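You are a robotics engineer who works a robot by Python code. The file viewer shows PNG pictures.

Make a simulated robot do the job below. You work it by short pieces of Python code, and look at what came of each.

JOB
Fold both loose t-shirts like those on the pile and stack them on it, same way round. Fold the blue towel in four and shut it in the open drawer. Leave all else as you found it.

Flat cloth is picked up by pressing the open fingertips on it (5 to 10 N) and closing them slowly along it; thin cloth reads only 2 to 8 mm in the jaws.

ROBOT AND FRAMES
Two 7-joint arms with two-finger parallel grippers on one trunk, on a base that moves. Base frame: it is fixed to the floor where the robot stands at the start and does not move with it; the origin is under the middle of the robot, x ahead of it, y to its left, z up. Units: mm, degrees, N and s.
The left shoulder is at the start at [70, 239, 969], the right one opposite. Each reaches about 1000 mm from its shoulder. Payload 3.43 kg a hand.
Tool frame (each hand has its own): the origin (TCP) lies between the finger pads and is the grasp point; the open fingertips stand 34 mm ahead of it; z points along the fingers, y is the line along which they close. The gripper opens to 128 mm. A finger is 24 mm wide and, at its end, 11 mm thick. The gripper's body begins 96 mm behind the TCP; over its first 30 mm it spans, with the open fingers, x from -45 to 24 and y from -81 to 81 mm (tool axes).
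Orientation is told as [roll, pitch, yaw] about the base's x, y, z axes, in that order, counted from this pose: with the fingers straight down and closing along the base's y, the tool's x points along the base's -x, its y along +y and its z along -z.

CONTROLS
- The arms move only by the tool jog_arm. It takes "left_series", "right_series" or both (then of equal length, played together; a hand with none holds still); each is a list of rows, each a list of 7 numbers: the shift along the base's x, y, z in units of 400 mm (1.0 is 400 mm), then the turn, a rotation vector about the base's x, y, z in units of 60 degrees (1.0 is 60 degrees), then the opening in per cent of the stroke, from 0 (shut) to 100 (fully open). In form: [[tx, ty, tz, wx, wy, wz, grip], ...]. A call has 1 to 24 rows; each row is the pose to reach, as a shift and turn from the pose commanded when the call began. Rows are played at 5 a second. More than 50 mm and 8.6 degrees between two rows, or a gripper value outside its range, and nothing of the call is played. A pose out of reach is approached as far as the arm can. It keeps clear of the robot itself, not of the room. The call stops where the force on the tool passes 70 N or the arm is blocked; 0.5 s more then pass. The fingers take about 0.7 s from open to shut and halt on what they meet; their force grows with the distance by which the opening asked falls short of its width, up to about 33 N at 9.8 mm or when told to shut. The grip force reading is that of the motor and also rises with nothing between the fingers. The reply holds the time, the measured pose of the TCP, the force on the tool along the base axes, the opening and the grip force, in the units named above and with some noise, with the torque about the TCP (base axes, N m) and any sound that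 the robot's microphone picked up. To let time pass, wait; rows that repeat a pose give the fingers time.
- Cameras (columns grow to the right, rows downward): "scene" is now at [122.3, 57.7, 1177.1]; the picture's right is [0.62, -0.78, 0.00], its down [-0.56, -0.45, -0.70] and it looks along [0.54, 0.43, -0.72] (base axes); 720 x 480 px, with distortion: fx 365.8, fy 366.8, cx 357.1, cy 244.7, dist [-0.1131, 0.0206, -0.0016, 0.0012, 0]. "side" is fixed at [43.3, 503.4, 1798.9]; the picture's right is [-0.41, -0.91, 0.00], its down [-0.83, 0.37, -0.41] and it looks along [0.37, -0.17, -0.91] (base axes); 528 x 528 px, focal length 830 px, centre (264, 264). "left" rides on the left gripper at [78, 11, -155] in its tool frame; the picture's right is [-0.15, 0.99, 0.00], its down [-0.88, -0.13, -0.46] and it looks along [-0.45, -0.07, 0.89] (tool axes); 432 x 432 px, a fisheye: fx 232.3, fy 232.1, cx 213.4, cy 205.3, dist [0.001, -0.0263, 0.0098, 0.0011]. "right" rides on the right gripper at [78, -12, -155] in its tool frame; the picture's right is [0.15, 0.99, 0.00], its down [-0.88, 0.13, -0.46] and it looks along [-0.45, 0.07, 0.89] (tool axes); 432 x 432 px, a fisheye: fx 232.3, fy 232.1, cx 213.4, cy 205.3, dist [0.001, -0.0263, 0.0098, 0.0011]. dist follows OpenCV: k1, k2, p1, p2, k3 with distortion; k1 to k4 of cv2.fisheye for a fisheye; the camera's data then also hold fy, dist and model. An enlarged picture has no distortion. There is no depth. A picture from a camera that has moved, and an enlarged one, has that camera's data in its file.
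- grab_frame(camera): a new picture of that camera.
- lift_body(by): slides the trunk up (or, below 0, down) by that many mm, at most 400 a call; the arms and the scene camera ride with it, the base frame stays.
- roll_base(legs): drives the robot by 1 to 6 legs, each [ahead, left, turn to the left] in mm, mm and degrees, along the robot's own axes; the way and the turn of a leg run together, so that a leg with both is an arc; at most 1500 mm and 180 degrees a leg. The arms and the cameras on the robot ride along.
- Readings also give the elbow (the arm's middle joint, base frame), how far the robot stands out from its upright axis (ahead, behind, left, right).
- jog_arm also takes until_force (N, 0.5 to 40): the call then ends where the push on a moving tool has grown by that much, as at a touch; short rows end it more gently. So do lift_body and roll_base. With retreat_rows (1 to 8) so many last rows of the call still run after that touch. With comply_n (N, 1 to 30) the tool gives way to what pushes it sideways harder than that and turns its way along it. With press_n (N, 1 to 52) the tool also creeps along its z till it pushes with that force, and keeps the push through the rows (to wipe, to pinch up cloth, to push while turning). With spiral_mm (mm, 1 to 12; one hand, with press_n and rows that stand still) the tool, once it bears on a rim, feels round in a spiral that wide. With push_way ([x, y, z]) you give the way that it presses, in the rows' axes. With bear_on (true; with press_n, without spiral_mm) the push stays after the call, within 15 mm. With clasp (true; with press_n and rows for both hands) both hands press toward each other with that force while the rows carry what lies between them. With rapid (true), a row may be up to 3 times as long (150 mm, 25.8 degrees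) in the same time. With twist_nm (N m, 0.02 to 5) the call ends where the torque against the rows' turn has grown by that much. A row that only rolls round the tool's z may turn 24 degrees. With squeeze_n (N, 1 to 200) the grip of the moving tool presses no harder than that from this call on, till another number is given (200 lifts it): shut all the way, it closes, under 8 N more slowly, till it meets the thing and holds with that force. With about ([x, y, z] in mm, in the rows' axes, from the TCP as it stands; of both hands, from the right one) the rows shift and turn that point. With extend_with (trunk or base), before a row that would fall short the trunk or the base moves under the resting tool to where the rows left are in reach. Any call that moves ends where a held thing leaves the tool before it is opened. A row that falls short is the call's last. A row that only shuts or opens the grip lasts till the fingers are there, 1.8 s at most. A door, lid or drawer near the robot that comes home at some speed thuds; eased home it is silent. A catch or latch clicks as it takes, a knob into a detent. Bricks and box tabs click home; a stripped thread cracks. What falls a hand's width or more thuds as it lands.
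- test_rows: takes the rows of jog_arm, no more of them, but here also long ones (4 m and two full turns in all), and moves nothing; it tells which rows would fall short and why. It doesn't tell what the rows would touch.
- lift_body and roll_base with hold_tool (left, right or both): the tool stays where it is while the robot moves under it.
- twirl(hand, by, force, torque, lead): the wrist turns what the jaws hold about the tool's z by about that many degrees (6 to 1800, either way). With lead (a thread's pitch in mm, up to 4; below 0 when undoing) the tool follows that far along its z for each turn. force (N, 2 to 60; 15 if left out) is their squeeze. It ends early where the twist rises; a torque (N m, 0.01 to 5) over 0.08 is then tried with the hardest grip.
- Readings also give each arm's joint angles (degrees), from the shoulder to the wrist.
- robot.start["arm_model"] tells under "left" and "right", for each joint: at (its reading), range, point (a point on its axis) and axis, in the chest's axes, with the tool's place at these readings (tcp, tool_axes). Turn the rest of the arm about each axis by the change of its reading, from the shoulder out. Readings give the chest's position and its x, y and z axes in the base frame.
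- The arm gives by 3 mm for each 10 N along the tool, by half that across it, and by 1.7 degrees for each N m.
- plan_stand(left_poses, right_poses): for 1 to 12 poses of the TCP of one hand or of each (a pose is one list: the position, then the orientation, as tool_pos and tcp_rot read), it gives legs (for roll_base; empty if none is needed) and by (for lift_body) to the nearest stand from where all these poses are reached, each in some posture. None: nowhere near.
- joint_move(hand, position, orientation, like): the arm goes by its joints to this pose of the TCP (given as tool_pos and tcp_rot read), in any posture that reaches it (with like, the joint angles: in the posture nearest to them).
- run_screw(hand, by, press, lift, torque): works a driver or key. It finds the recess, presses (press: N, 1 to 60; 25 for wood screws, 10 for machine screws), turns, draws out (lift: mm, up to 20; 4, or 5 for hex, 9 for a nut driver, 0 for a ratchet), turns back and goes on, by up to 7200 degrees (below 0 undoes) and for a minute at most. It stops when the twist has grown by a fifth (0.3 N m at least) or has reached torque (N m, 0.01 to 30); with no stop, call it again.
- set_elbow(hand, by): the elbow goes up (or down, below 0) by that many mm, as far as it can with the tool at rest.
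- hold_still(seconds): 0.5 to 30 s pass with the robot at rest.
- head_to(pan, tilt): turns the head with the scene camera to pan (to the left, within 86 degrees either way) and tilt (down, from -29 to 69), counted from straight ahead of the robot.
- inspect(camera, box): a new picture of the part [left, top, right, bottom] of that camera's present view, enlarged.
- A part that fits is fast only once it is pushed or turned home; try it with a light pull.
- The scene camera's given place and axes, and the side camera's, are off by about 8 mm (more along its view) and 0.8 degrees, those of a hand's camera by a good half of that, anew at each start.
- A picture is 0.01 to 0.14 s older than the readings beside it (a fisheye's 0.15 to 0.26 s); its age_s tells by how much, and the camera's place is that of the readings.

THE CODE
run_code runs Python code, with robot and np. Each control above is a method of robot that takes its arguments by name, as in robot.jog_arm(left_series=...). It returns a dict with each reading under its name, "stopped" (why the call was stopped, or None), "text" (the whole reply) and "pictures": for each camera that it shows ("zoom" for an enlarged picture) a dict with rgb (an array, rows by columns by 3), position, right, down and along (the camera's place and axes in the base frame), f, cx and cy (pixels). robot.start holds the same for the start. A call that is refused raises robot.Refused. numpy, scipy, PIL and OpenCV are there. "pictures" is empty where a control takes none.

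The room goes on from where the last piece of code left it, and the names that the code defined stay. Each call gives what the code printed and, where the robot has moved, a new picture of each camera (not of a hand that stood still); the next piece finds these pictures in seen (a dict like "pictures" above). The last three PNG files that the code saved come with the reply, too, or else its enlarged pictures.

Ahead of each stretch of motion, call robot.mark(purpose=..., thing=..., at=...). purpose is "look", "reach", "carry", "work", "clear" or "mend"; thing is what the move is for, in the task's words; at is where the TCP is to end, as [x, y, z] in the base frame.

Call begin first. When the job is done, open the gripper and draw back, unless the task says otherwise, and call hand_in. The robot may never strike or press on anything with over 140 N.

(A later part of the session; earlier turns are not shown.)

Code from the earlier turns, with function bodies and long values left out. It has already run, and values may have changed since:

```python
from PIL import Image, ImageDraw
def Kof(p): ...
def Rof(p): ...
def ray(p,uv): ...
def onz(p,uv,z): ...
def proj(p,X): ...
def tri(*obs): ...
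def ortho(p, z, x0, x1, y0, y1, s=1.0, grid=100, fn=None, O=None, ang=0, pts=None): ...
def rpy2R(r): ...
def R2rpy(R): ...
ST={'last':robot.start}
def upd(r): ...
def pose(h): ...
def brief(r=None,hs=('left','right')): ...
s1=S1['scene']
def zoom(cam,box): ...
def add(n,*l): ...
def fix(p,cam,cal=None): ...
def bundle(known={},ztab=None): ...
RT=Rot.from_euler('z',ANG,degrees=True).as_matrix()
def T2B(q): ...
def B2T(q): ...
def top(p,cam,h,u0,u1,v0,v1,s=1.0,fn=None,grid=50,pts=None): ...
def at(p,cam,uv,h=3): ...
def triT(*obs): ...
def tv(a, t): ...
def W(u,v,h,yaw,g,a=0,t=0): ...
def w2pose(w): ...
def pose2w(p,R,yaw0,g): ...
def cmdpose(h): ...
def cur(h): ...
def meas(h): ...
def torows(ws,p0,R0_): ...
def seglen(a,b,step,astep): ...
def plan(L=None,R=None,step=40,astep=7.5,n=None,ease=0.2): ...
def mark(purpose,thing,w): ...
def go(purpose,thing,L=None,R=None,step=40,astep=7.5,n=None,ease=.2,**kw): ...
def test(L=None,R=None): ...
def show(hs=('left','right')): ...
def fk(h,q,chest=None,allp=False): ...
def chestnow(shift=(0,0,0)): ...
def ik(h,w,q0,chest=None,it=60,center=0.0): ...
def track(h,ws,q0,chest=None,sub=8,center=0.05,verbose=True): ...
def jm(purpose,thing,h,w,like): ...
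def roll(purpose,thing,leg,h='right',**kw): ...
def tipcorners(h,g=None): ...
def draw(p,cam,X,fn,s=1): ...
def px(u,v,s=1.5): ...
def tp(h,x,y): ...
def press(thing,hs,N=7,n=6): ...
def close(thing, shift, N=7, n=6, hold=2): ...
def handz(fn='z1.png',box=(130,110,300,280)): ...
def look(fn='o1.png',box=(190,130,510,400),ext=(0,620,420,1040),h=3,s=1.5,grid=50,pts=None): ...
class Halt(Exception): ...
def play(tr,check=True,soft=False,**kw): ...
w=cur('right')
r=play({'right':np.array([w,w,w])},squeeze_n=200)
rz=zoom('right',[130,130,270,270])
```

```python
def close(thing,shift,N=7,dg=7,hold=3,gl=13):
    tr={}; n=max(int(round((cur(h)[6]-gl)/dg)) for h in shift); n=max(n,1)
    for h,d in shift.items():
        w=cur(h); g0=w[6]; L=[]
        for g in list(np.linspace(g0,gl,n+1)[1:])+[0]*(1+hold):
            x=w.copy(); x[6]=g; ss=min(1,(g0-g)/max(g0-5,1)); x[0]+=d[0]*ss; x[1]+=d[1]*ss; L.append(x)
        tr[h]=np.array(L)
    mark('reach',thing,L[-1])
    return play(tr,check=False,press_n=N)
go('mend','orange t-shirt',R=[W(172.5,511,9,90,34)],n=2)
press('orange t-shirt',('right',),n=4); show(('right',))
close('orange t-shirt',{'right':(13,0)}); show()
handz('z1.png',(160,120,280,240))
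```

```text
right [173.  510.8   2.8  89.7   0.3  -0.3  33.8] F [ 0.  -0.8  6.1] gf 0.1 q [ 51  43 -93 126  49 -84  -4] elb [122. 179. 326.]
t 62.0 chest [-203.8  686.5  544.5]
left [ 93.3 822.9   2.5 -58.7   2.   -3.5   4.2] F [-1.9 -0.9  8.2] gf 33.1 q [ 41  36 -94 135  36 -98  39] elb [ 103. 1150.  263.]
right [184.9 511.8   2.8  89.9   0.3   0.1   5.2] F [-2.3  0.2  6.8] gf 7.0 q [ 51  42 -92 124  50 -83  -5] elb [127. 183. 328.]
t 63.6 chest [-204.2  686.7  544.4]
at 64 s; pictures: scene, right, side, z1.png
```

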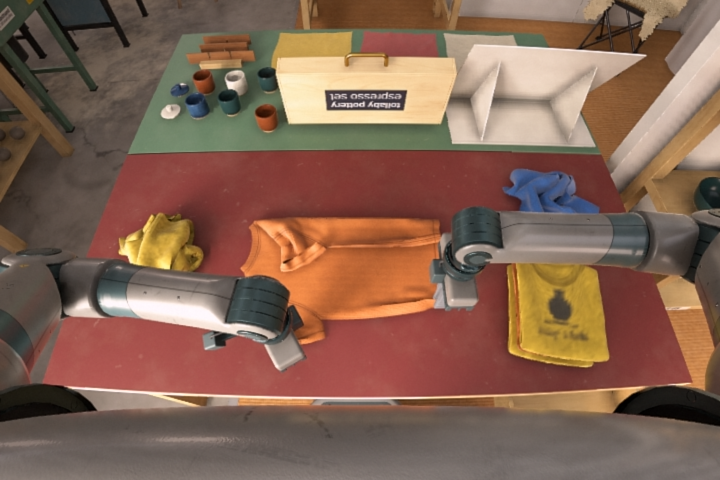

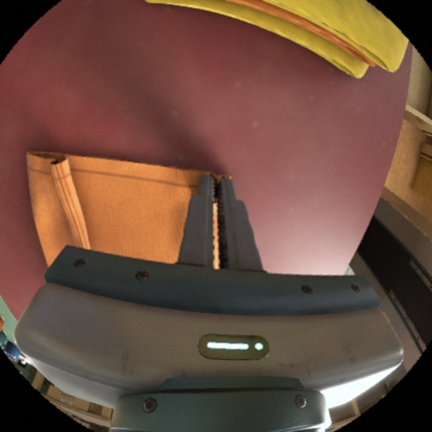

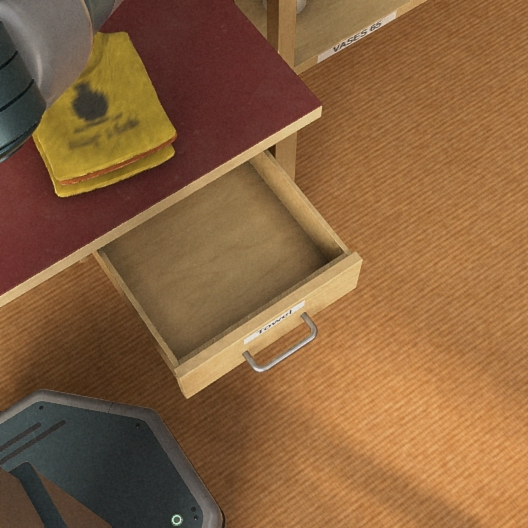

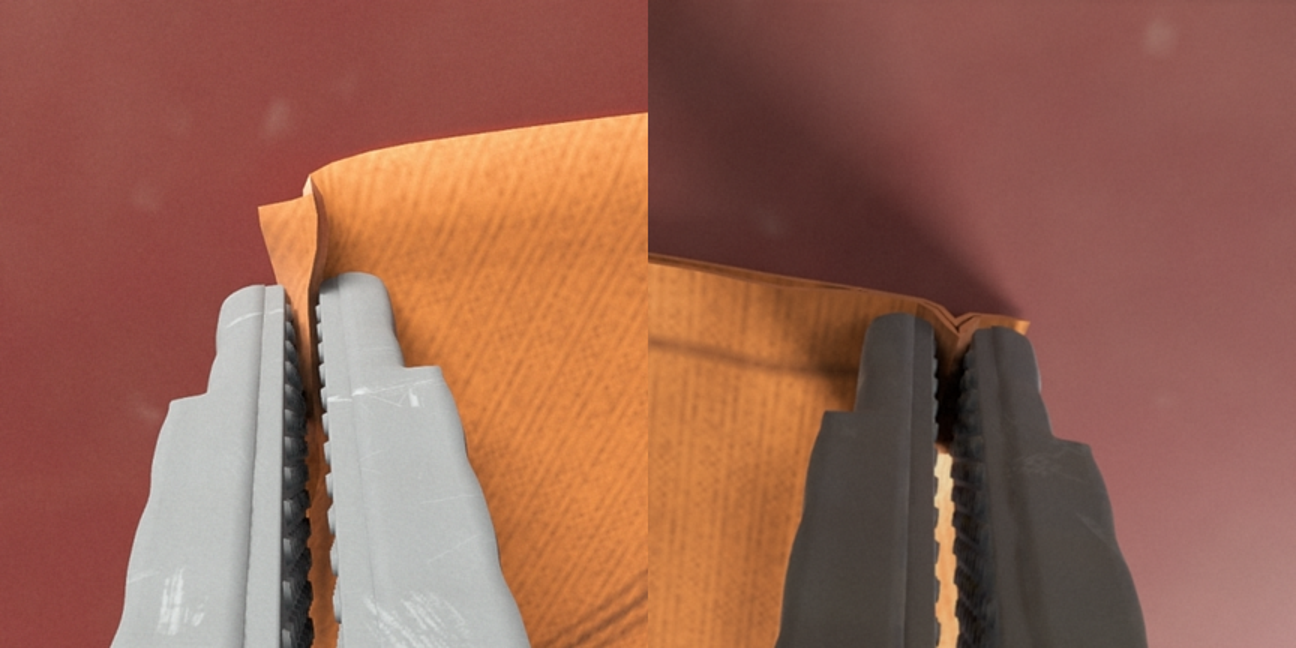

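```python
upd(robot.hold_still(seconds=0.5)); show()
```

```text
left [ 93.3 822.9   2.5 -58.7   2.   -3.5   4.2] F [-1.7 -1.   8.2] gf 32.7 q [ 41  36 -94 135  36 -98  39] elb [ 103. 1150.  263.]
right [185.1 511.8   2.8  89.9   0.3  -0.    5.2] F [-2.3  0.   6.9] gf 6.7 q [ 51  42 -92 124  50 -83  -5] elb [127. 183. 328.]
t 64.1 chest [-204.2  686.7  544.4]
at 64 s; pictures: scene, side
```

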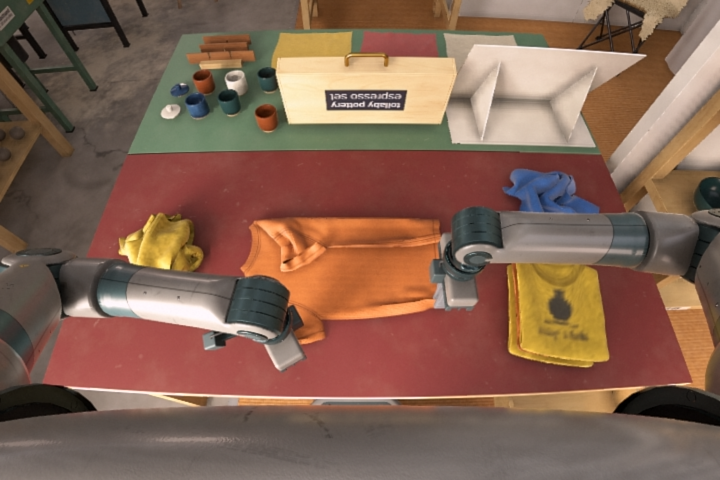

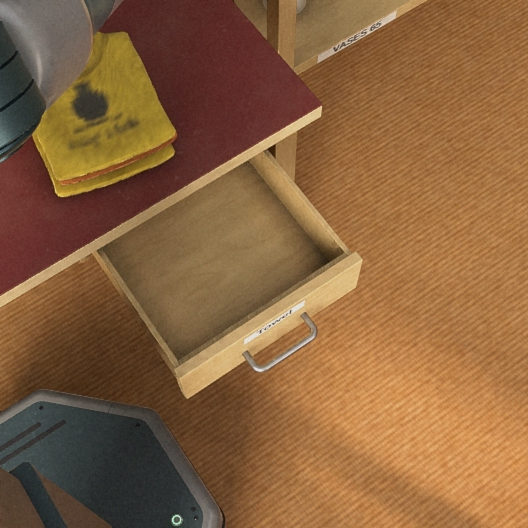

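```python
Lw=[W(112,823,45,-62,0,31,3),W(170,823,98,-78,0),W(245,823,108,-97,0),W(318,822,70,-114,0),W(347,821,20,-122,0)]
Rw=[W(191,511,24,90,0),W(211,511,44,90,0),W(234,511,51,90,0),W(250,511,38,90,0),W(256,511,11,90,0)]
go('work','orange t-shirt',L=Lw,R=Rw,step=28,astep=7); show()
look(); handz('z1.png',(130,90,330,290))
```

```text
left [ 346.6  821.7   19.5 -121.8    0.1   -0.3    4.2] F [-1.  -0.3  1. ] gf 33.5 q [ 63  31 -91  99  64 -79 -51] elb [ 205. 1121.  365.]
right [257.3 510.4  11.1  89.9  -0.2  -0.2   5.2] F [ 0.3 -0.2  2.2] gf 6.9 q [ 55  40 -89 115  56 -82 -13] elb [150. 196. 343.]
t 67.7 chest [-201.6  686.9  544.1]
at 68 s; pictures: scene, right, left, side, o1.png, z1.png
```

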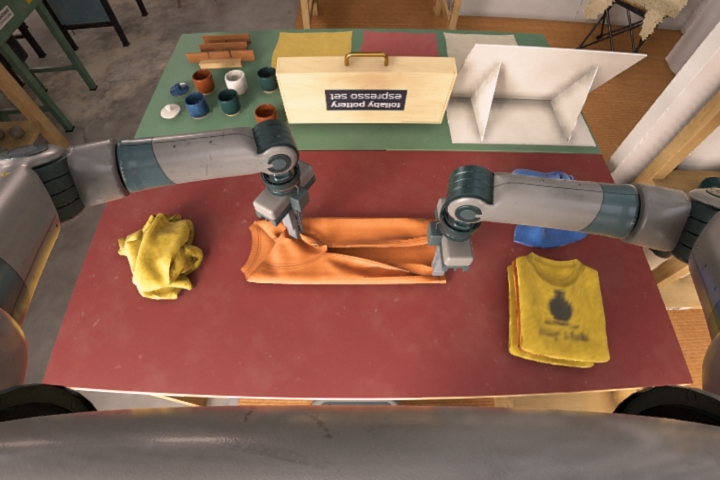

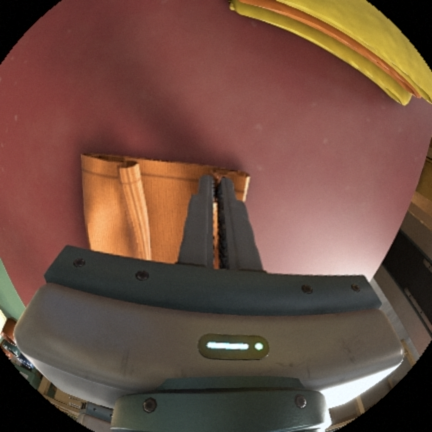

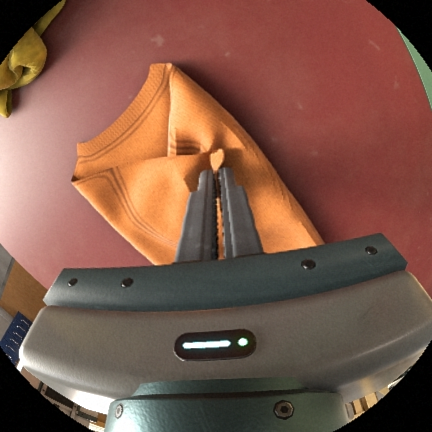

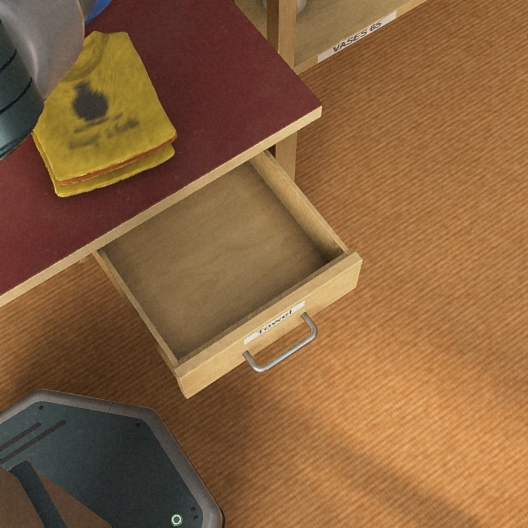

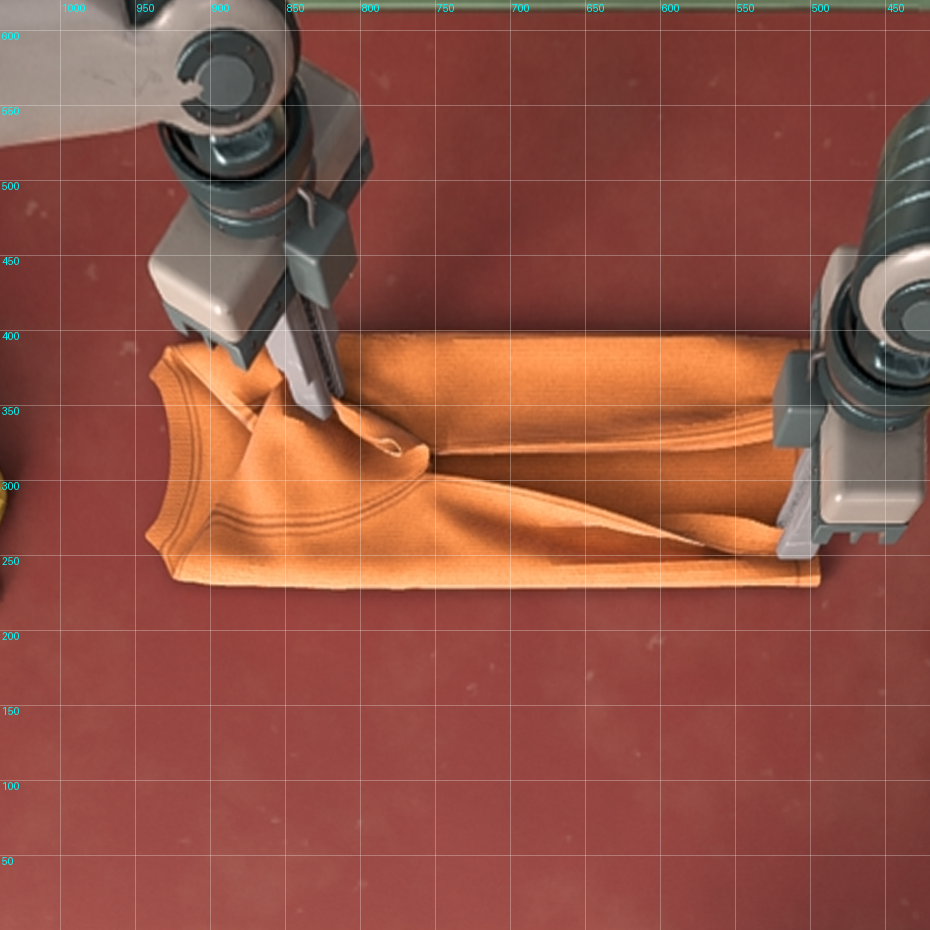

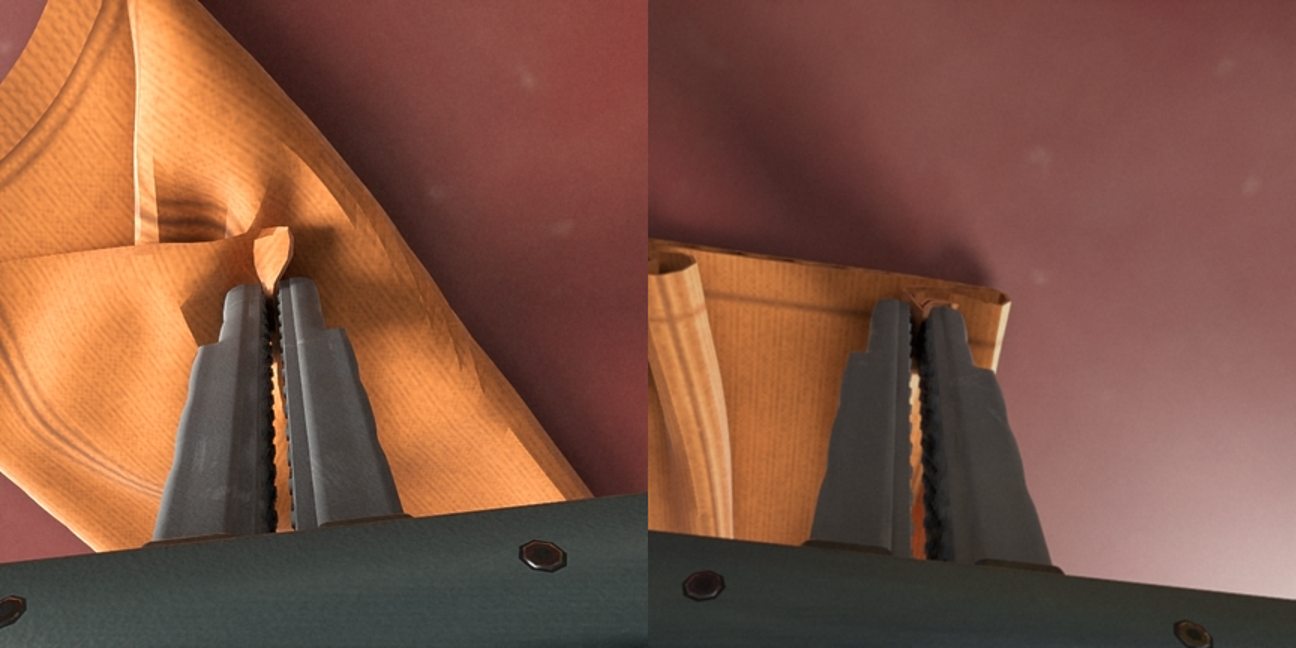

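```python
Lw=[W(348,820,20,-122,16),W(360,813,20,-122,16),W(376,803,21,-122,16),W(385,815,60,-130,24),W(400,880,120,-155,36)]
Rw=[W(259,510,12,90,16),W(280,510,11,90,16),W(306,510,11,90,16),W(312,515,55,85,24),W(260,560,130,70,36)]
go('clear','orange t-shirt',L=Lw,R=Rw,step=22,astep=7); show()
look(ext=(150,480,420,1040),s=1.8)
```

```text
left [ 400.3  880.6  119.4 -155.2   -0.1   -0.2   34.5] F [ 0.   0.1 -0.6] gf 0.0 q [ 74  37 -89  98  75 -82 -93] elb [ 209. 1160.  438.]
right [261.7 559.1 129.2  70.   -0.   -0.1  35.2] F [ 0.5 -0.2 -0.1] gf 0.0 q [ 63  35 -81 122  67 -95  15] elb [194. 228. 378.]
t 71.3 chest [-201.1  687.1  543.9]
at 71 s; pictures: scene, right, left, side, o1.png
```

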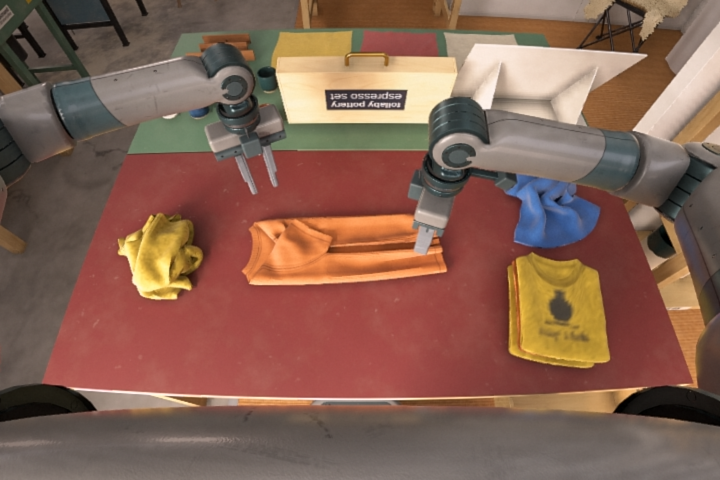

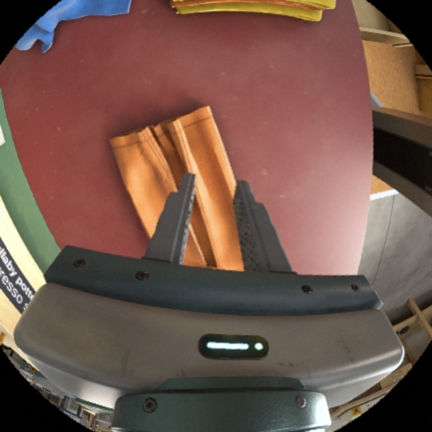

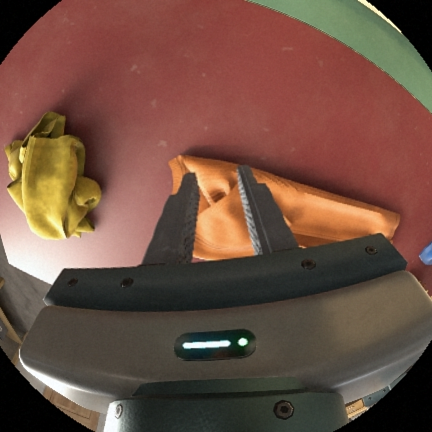

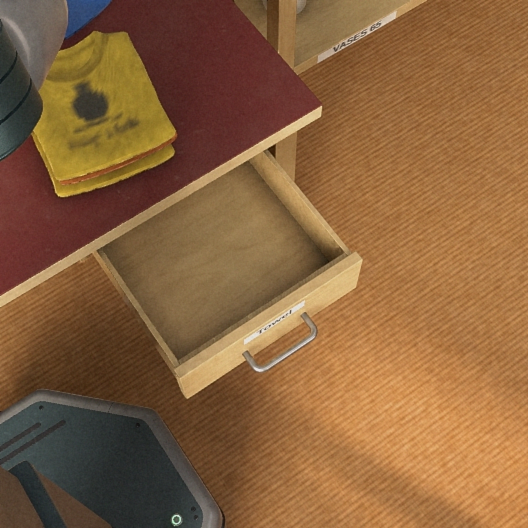

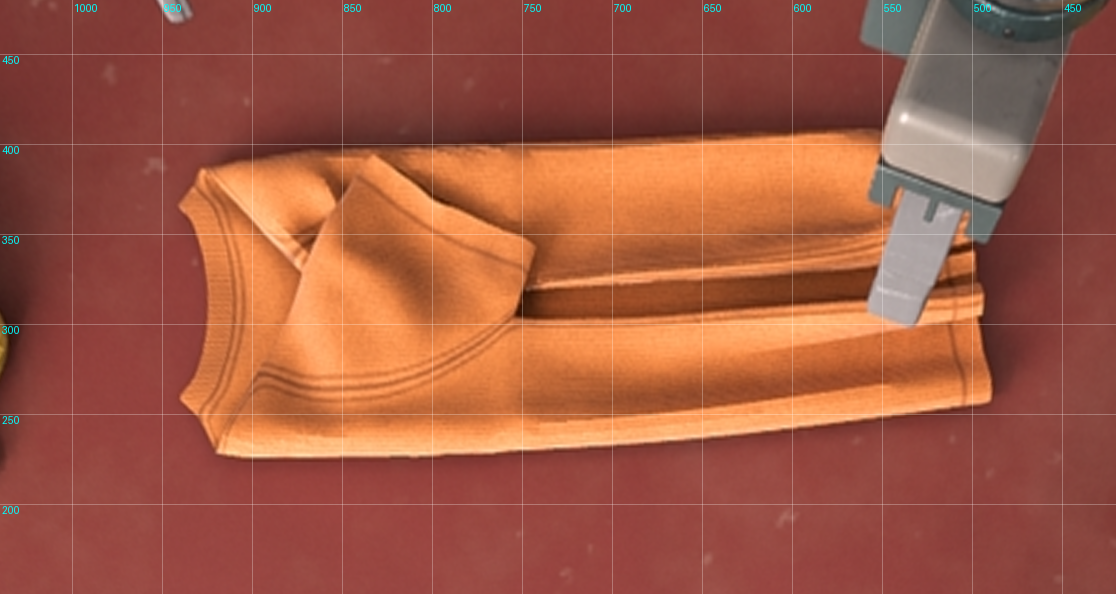

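```python
a=zoom('right',[95,80,245,230]); b=zoom('scene',[230,205,350,295]); c_=zoom('left',[150,130,270,250])
Image.fromarray(np.concatenate([a['rgb'],c_['rgb']],1)).resize((1296,648),Image.BICUBIC).save('z1.png')
top(b,'scene',6,200,420,780,970,4,'o1.png',10)
```

```text
at 71 s; pictures: z1.png, o1.png
```

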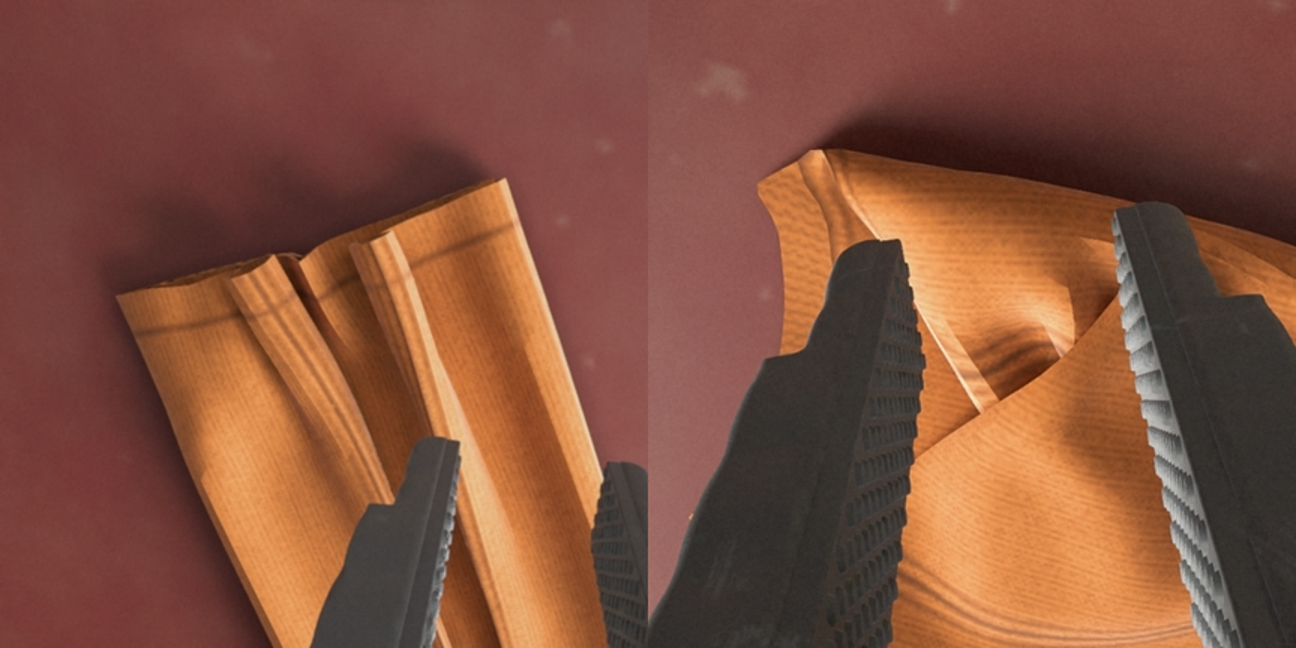

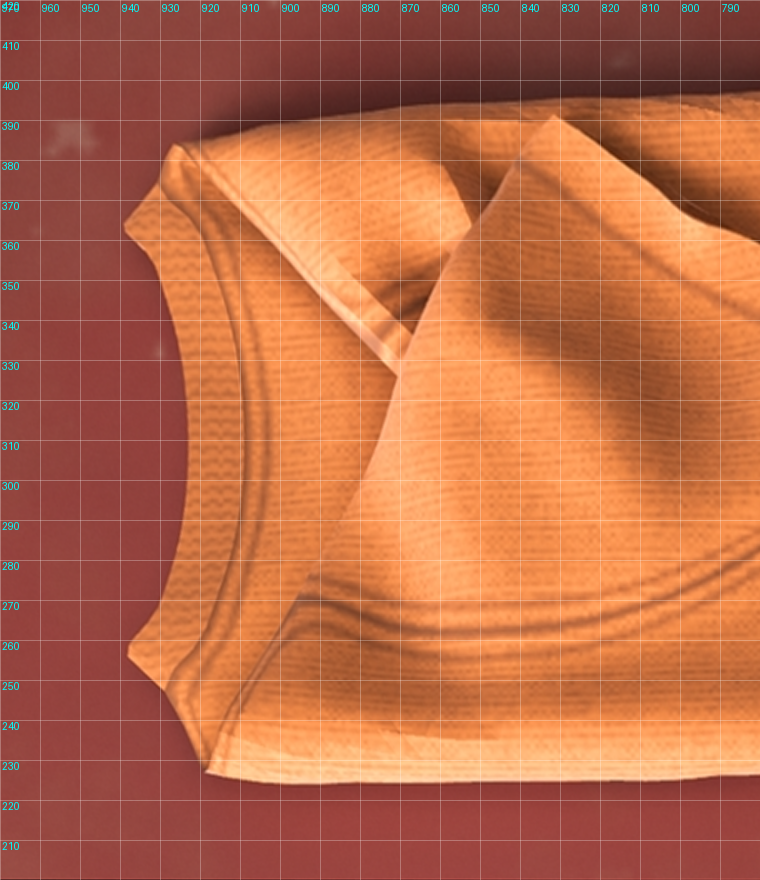

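```python
def pair(u,v,h,phi,half,g,pitch=0,splay=8):
    e=np.array([np.cos(np.radians(phi)),np.sin(np.radians(phi))]); c=np.array([u,v])
    l=np.r_[c+e*half,h,phi-180,tv(phi+180,splay)+tv(phi+90,pitch),g]
    r=np.r_[c-e*half,h,phi,tv(phi,splay)+tv(phi+90,pitch),g]
    return l,r
def pairs(*ps): return dict(L=[p[0] for p in ps],R=[p[1] for p in ps])
s1_=pairs(pair(306,905,60,2,68,36),pair(306,905,5,2,68,36),pair(315,850,200,10,68,0),pair(345,790,400,40,68,0),pair(375,760,520,80.5,68,0))
q={}
for h,k in(('left','L'),('right','R')):
    q[h]=track(h,[cur(h)]+s1_[k],ST['last'][h+'_joint angles'])
ch=chestnow((-80,-490,0))
s2_=pairs(pair(295,270,520,80.5,68,0),pair(295,270,450,80.5,68,0),pair(50,300,270,80.5,68,0),pair(150,285,170,80.5,68,0,15),pair(235,270,80,80.5,68,0,30))
for h,k in(('left','L'),('right','R')): track(h,s2_[k],q[h],ch)
test(s1_['L'],s1_['R'])
```

```text
l [ 400.  880.  120. -155.    0.    0.] q [ 75  37 -92  98  77 -81 -93] err 0 0 elb [ 215. 1157.  449.]
l [ 374.  907.   60. -178.   -0.    8.] q [  71   38  -94   91   81  -79 -123] err 0 0 elb [ 206. 1159.  424.]
l [ 374.  907.    5. -178.   -0.    8.] q [  66   35  -94   86   78  -76 -126] err 0 0 elb [ 202. 1146.  391.]
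l [ 382.  862.  200. -170.   -1.    8.] q [  83   36  -90   97   91  -89 -109] err 0 0 elb [ 230. 1148.  494.]
l [ 397.  834.  400. -140.   -5.    6.] q [103  33 -90  93 109 -94 -79] err 0 0 elb [ 232. 1132.  626.]
l [ 386.  827.  520. -100.   -8.    1.] q [117  33 -93  91 118 -95 -39] err 0 0 elb [ 202. 1132.  710.]
r [262. 559. 129.  70.  -0.  -0.] q [ 73  35 -93 122  71 -87  18] err 0 0 elb [218. 225. 428.]
r [238. 903.  60.   2.   0.  -8.] q [ 63 -12 -96  87  56 -90  99] err 0 0 elb [233. 565. 351.]
r [238. 903.   5.   2.   0.  -8.] q [ 59 -12 -99  81  52 -85  96] err 0 0 elb [215. 567. 321.]
r [248. 838. 200.  10.   1.  -8.] q [ 81  -3 -93 105  73 -91  98] err 0 0 elb [286. 502. 471.]
r [293. 746. 400.  40.   5.  -6.] q [105  12 -87 109  99 -87  58] err 0 0 elb [276. 385. 651.]
r [364. 693. 520.  80.   8.  -1.] q [113  18 -84  90 113 -94  -4] err 0 0 elb [250. 346. 704.]
l [ 306.  337.  520. -100.   -8.    1.] q [117  33 -93  91 118 -95 -39] err 0 0 elb [122. 642. 709.]
l [ 306.  337.  450. -100.   -8.    1.] q [111  35 -94  97 113 -90 -37] err 0 0 elb [130. 655. 672.]
l [  61.  367.  270. -100.   -8.    1.] q [ 97  50 -99 142  89 -76  -1] err 47 7 elb [ 83. 743. 572.]
l [ 161.  352.  170. -100.   -5.   16.] q [ 83  41 -99 116  96 -79 -26] err 0 0 elb [127. 691. 492.]
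l [ 246.  337.   80. -100.   -3.   31.] q [ 73  25 -97  76 104 -90 -50] err 0 0 elb [169. 587. 420.]
r [284. 203. 520.  80.   8.  -1.] q [115  18 -88  90 115 -92  -5] err 0 0 elb [ 164. -145.  718.]
r [284. 203. 450.  80.   8.  -1.] q [110  19 -91  96 110 -86  -3] err 0 0 elb [ 176. -155.  683.]
r [ 39. 233. 270.  80.   8.  -1.] q [100  10 -99 138  85 -72  49] err 0 0 elb [208. -84. 609.]
r [139. 218. 170.  80.  10.  13.] q [  83   20 -100  113   92  -70   11] err 0 0 elb [ 195. -164.  484.]
r [224. 203.  80.  80.  13.  28.] q [ 70  16 -93  78 104 -81 -23] err 0 0 elb [ 179. -135.  391.]
TEST: every row is in reach
at 71 s; pictures: scene, side
```

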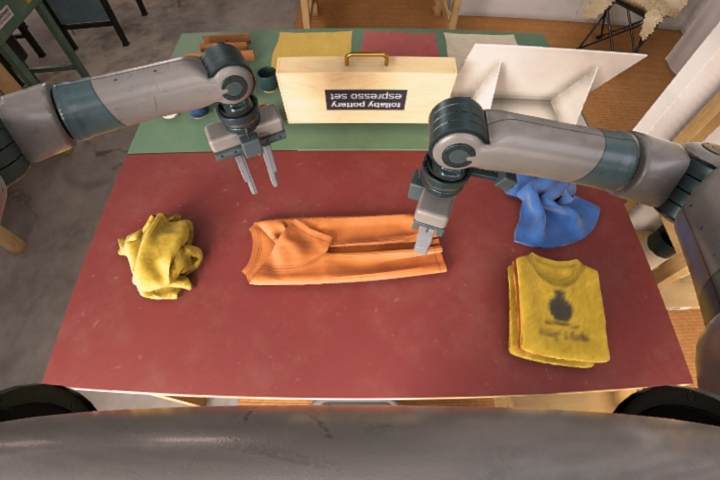

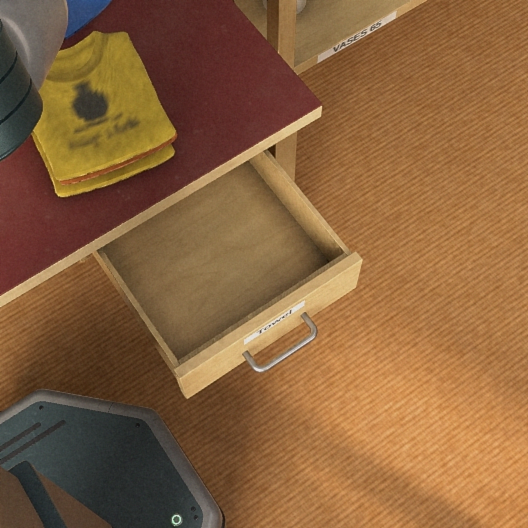

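```python
def wt(u,v,h,yaw,g,*tilts): return np.r_[u,v,h,yaw,sum((tv(a,t) for a,t in tilts),np.zeros(2)),g].astype(float)
Lw=[wt(392,905,95,-175,36,(180,5)),wt(374,909,45,-180,36,(180,5),(-90,2)),wt(372,909,15,-180,36,(180,5),(-90,2))]
Rw=[wt(235,820,105,15,36,(0,5)),wt(240,900,45,0,36,(0,5),(-90,2)),wt(241,903,15,0,36,(0,5),(-90,2))]
go('reach','orange t-shirt',L=Lw,R=Rw)
press('orange t-shirt',('left','right'),n=6); show()
close('orange t-shirt',{'left':(0,-10),'right':(0,-10)}); show()
handz('z1.png',(150,110,290,250))
```

```text
left [ 371.6  908.     4.3 -180.    -2.3    4.8   34.5] F [0.8 1.  8.3] gf 0.1 q [  65   38  -93   90   75  -73 -126] elb [ 188. 1163.  388.]
right [241.1 902.5   4.8  -0.2  -2.1  -4.8  35.5] F [-0.7 -0.1  2.8] gf 0.5 q [ 53 -13 -90  77  48 -92  90] elb [190. 574. 291.]
t 76.9 chest [-202.4  689.2  543.8]
left [ 371.3  899.1    5.2 -180.    -2.3    4.9    5.2] F [-0.6  2.3  7.3] gf 4.2 q [  65   37  -93   90   75  -73 -125] elb [ 191. 1157.  385.]
right [241.3 894.1   4.9  -0.2  -1.8  -4.8   6.2] F [0.7 2.2 6.5] gf 9.2 q [ 53 -11 -90  79  48 -92  91] elb [192. 564. 289.]
t 78.4 chest [-202.6  689.4  543.7]
at 78 s; pictures: scene, right, left, side, z1.png
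```

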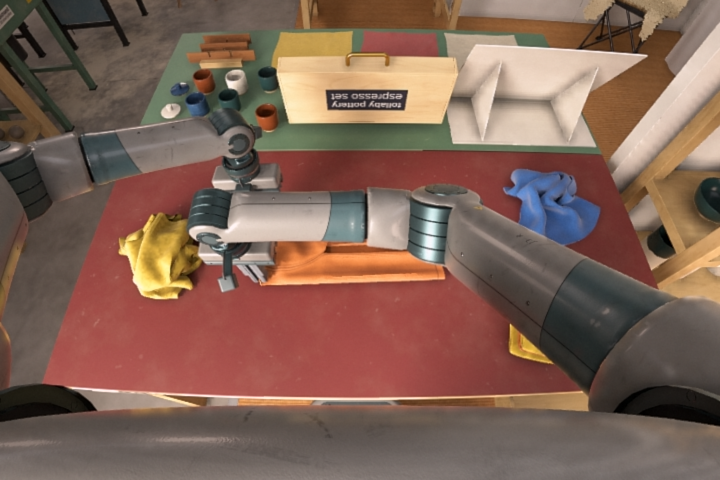

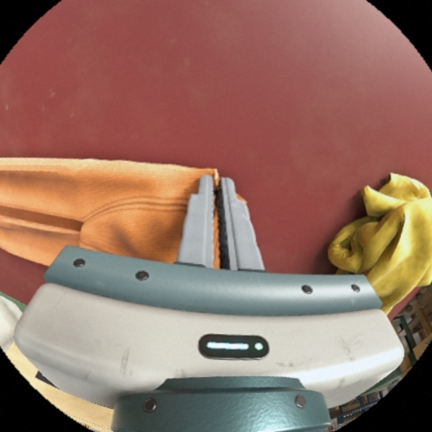

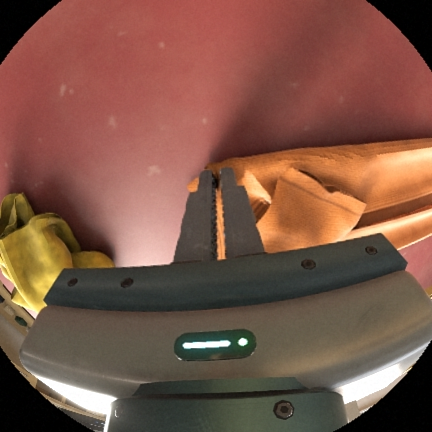

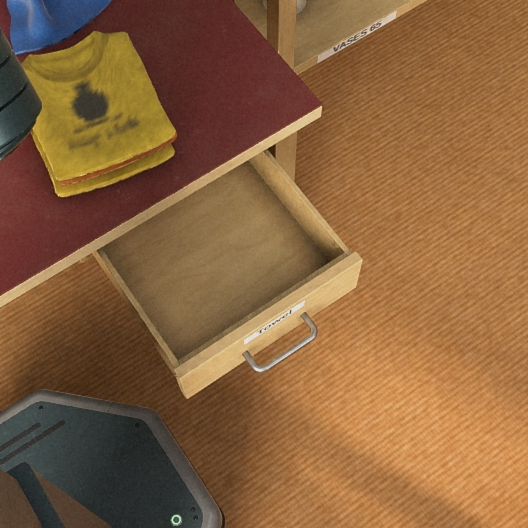

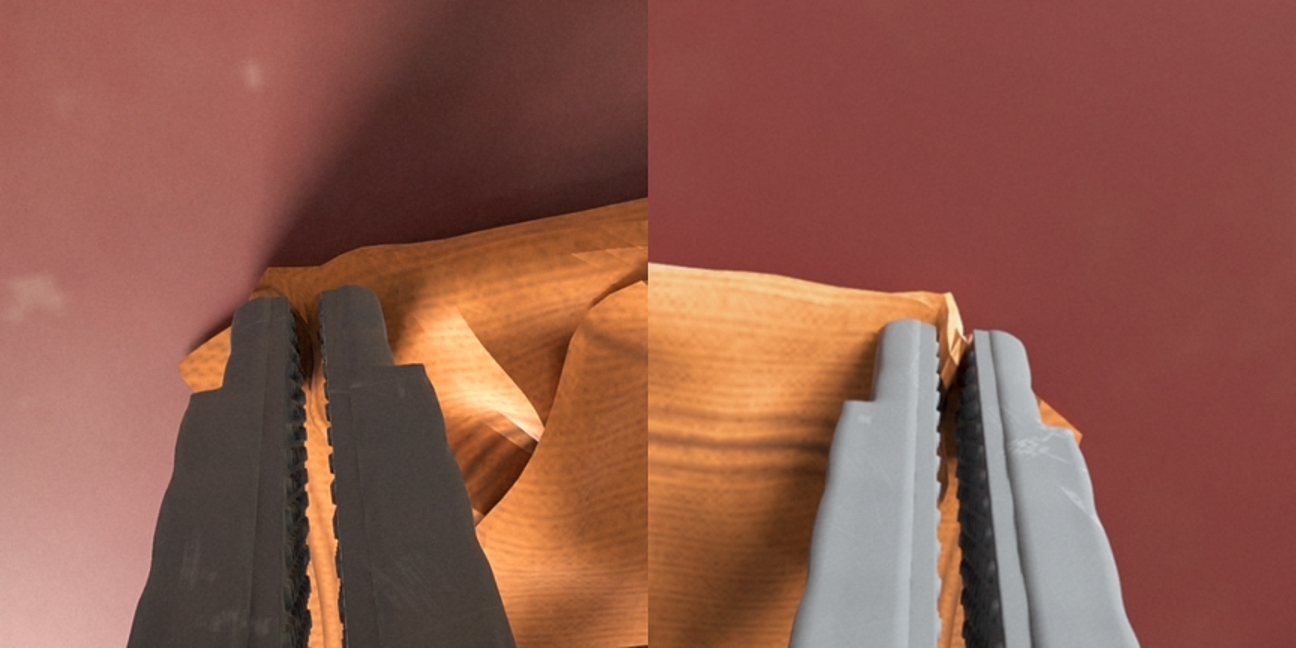

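```python
Lw=[wt(372,893,25,-180,0,(180,6)),wt(373,880,55,-179,0,(180,7))]
Rw=[wt(241,889,25,0,0,(0,6)),wt(241,877,55,1,0,(0,7))]
go('carry','orange t-shirt',L=Lw,R=Rw,n=5); show()
handz('z1.png',(130,90,310,270))
```

```text
left [ 372.8  879.8   53.7 -179.4   -0.1    7.     2. ] F [-0.1  0.3 -0.7] gf 32.6 q [  69   35  -92   92   78  -80 -121] elb [ 210. 1143.  407.]
right [241.  875.5  54.1   0.8  -0.2  -6.9   4. ] F [ 0.2  0.3 -0.1] gf 33.3 q [ 55  -8 -88  90  48 -97  94] elb [208. 538. 300.]
t 80.0 chest [-201.1  689.1  543.7]
at 80 s; pictures: scene, right, left, side, z1.png
```

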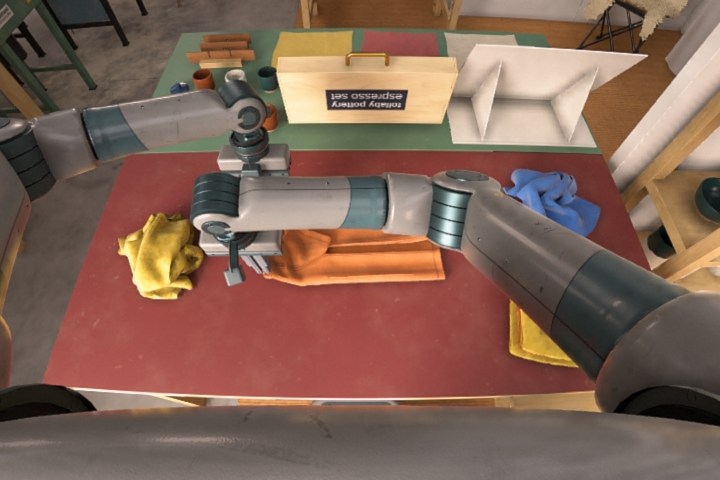

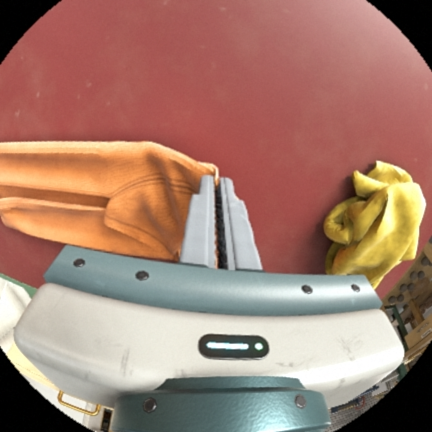

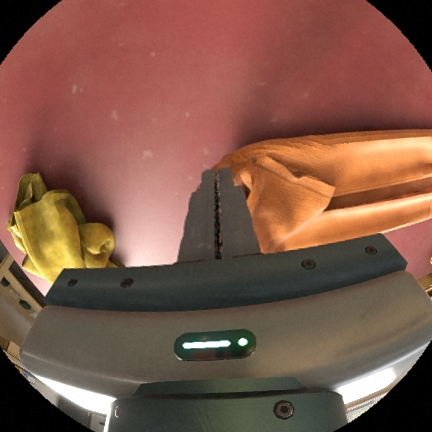

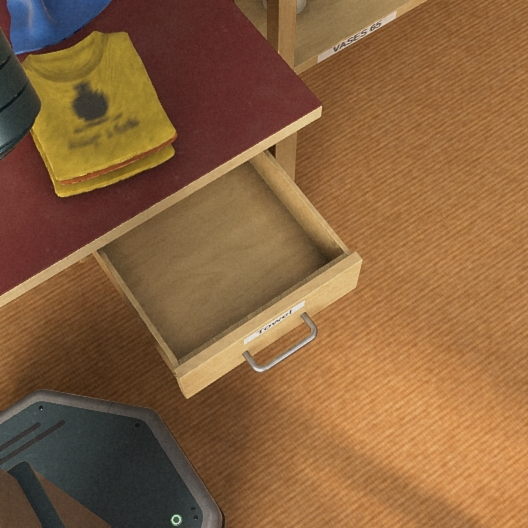

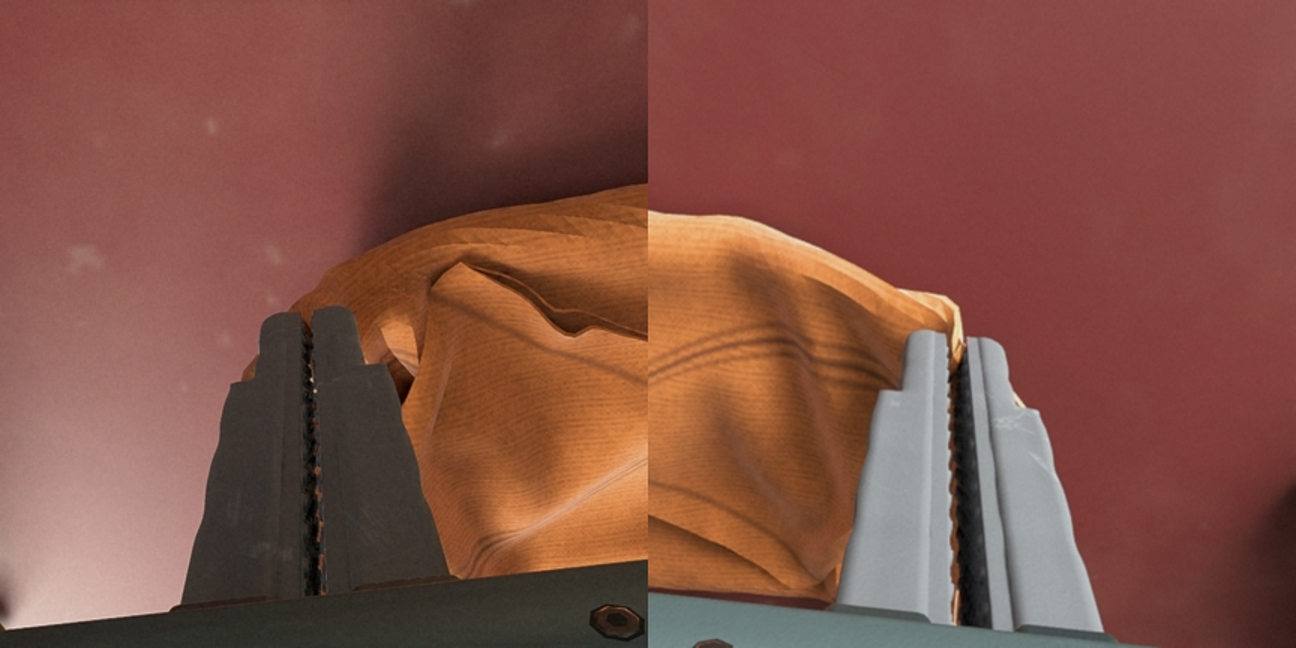

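```python
s_=pairs(pair(312,800,190,4,66,0),pair(335,700,350,25,66,0),pair(395,635,480,60,66,0),pair(430,619,520,80.5,66,0))
go('carry','orange t-shirt',**s_,step=42); show()
handz('z1.png',(110,70,330,290))
```

```text
left [440.8 684.3 518.8 -99.6  -7.6   1.4   2. ] F [ 0.8 -0.9 -0.2] gf 32.8 q [ 107   12  -78   72  106 -103  -35] elb [269. 987. 668.]
right [419.3 553.3 518.5  80.5   8.2  -1.4   3.8] F [-0.1 -0.2  0. ] gf 33.2 q [ 107   31  -78   88  107 -103  -18] elb [229. 257. 657.]
t 85.8 chest [-200.2  686.5  542.8]
at 86 s; pictures: scene, right, left, side, z1.png
```

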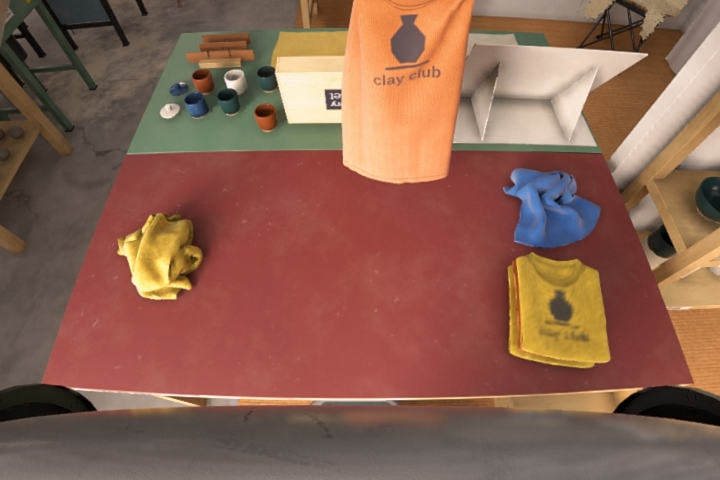

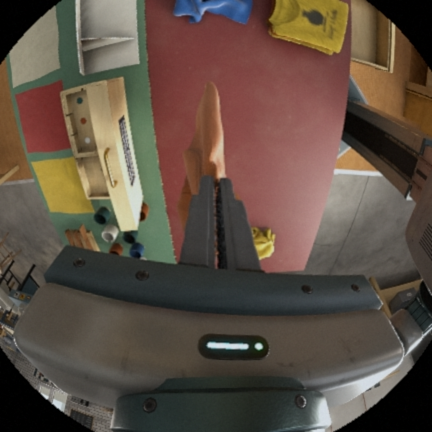

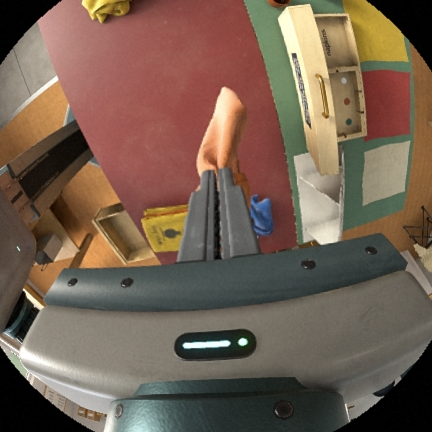

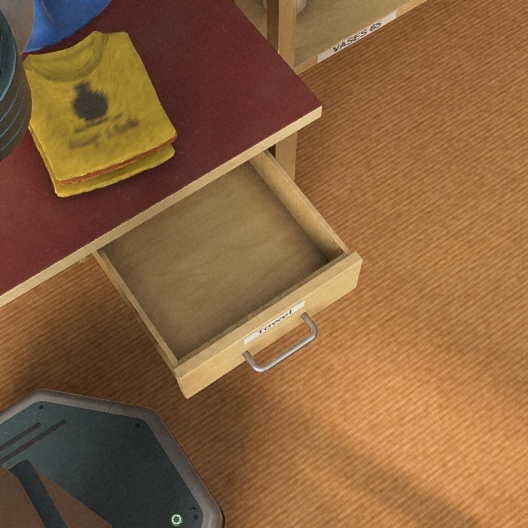

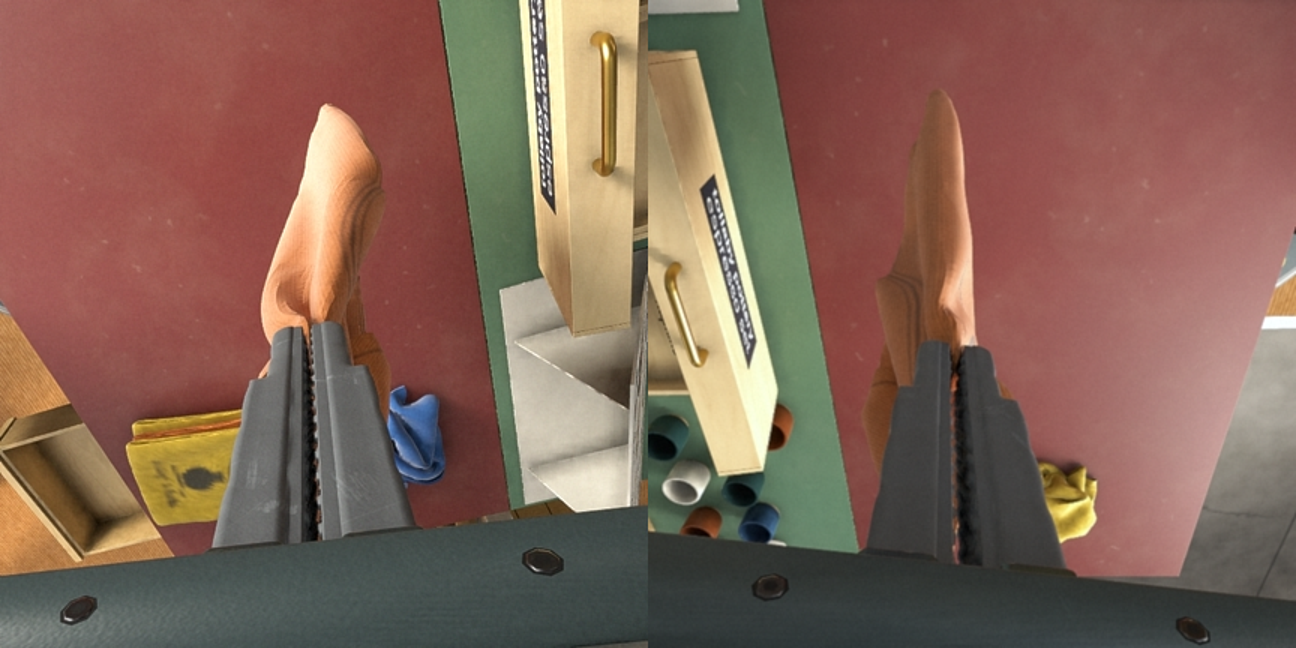

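```python
def onplaneT(p,cam,uv,P0,nrm):
    q=fix(p,cam); d=ray(q,uv)@RT; o=B2T(q['position']); t=((np.array(P0)-o)@np.array(nrm,float))/(d@np.array(nrm,float)); return (o+d*t[:,None]).squeeze()
s=seen['scene']; S4=dict(seen)
print(onplaneT(s,'scene',[(343,163),(400,184),(447,177),(346,40),(470,20),(407,40)],(430,619,0),(0.986,-0.165,0)))
Zq=zoom('scene',[480,150,690,385])
top(Zq,'scene',56,20,320,140,420,3,'o1.png',20)
# shelf post: a vertical line seen from two stands
def vline(p,cam,uv1,uv2):
    q=fix(p,cam); d=ray(q,[uv1,uv2])@RT; o=B2T(q['position']); return o[:2],(d[:,:2]/np.linalg.norm(d[:,:2],axis=1)[:,None])
print(vline(s1,'scene',(478,372),(672,10)), vline(s,'scene',(632,200),(715,95)))
print(at(s1,'scene',(478,377),-779.6))
Image.fromarray(zoom('scene',[560,40,720,330])['rgb']).save('z1.png')
```

```text
[[446.  714.5 137.1]
 [425.3 590.8  92.6]
 [409.7 498.  135.8]
 [443.8 701.2 412.4]
 [415.3 531.5 461.1]
 [428.9 612.2 421.7]]
(array([-555.6,    8.4]), array([[ 1. , -0.2],
       [ 1. , -0.2]])) (array([-79.8, 684.6]), array([[ 0.6, -0.8],
       [ 0.6, -0.8]]))
[ 273.1 -150.4 -779.6]
at 87 s; pictures: o1.png, z1.png
```

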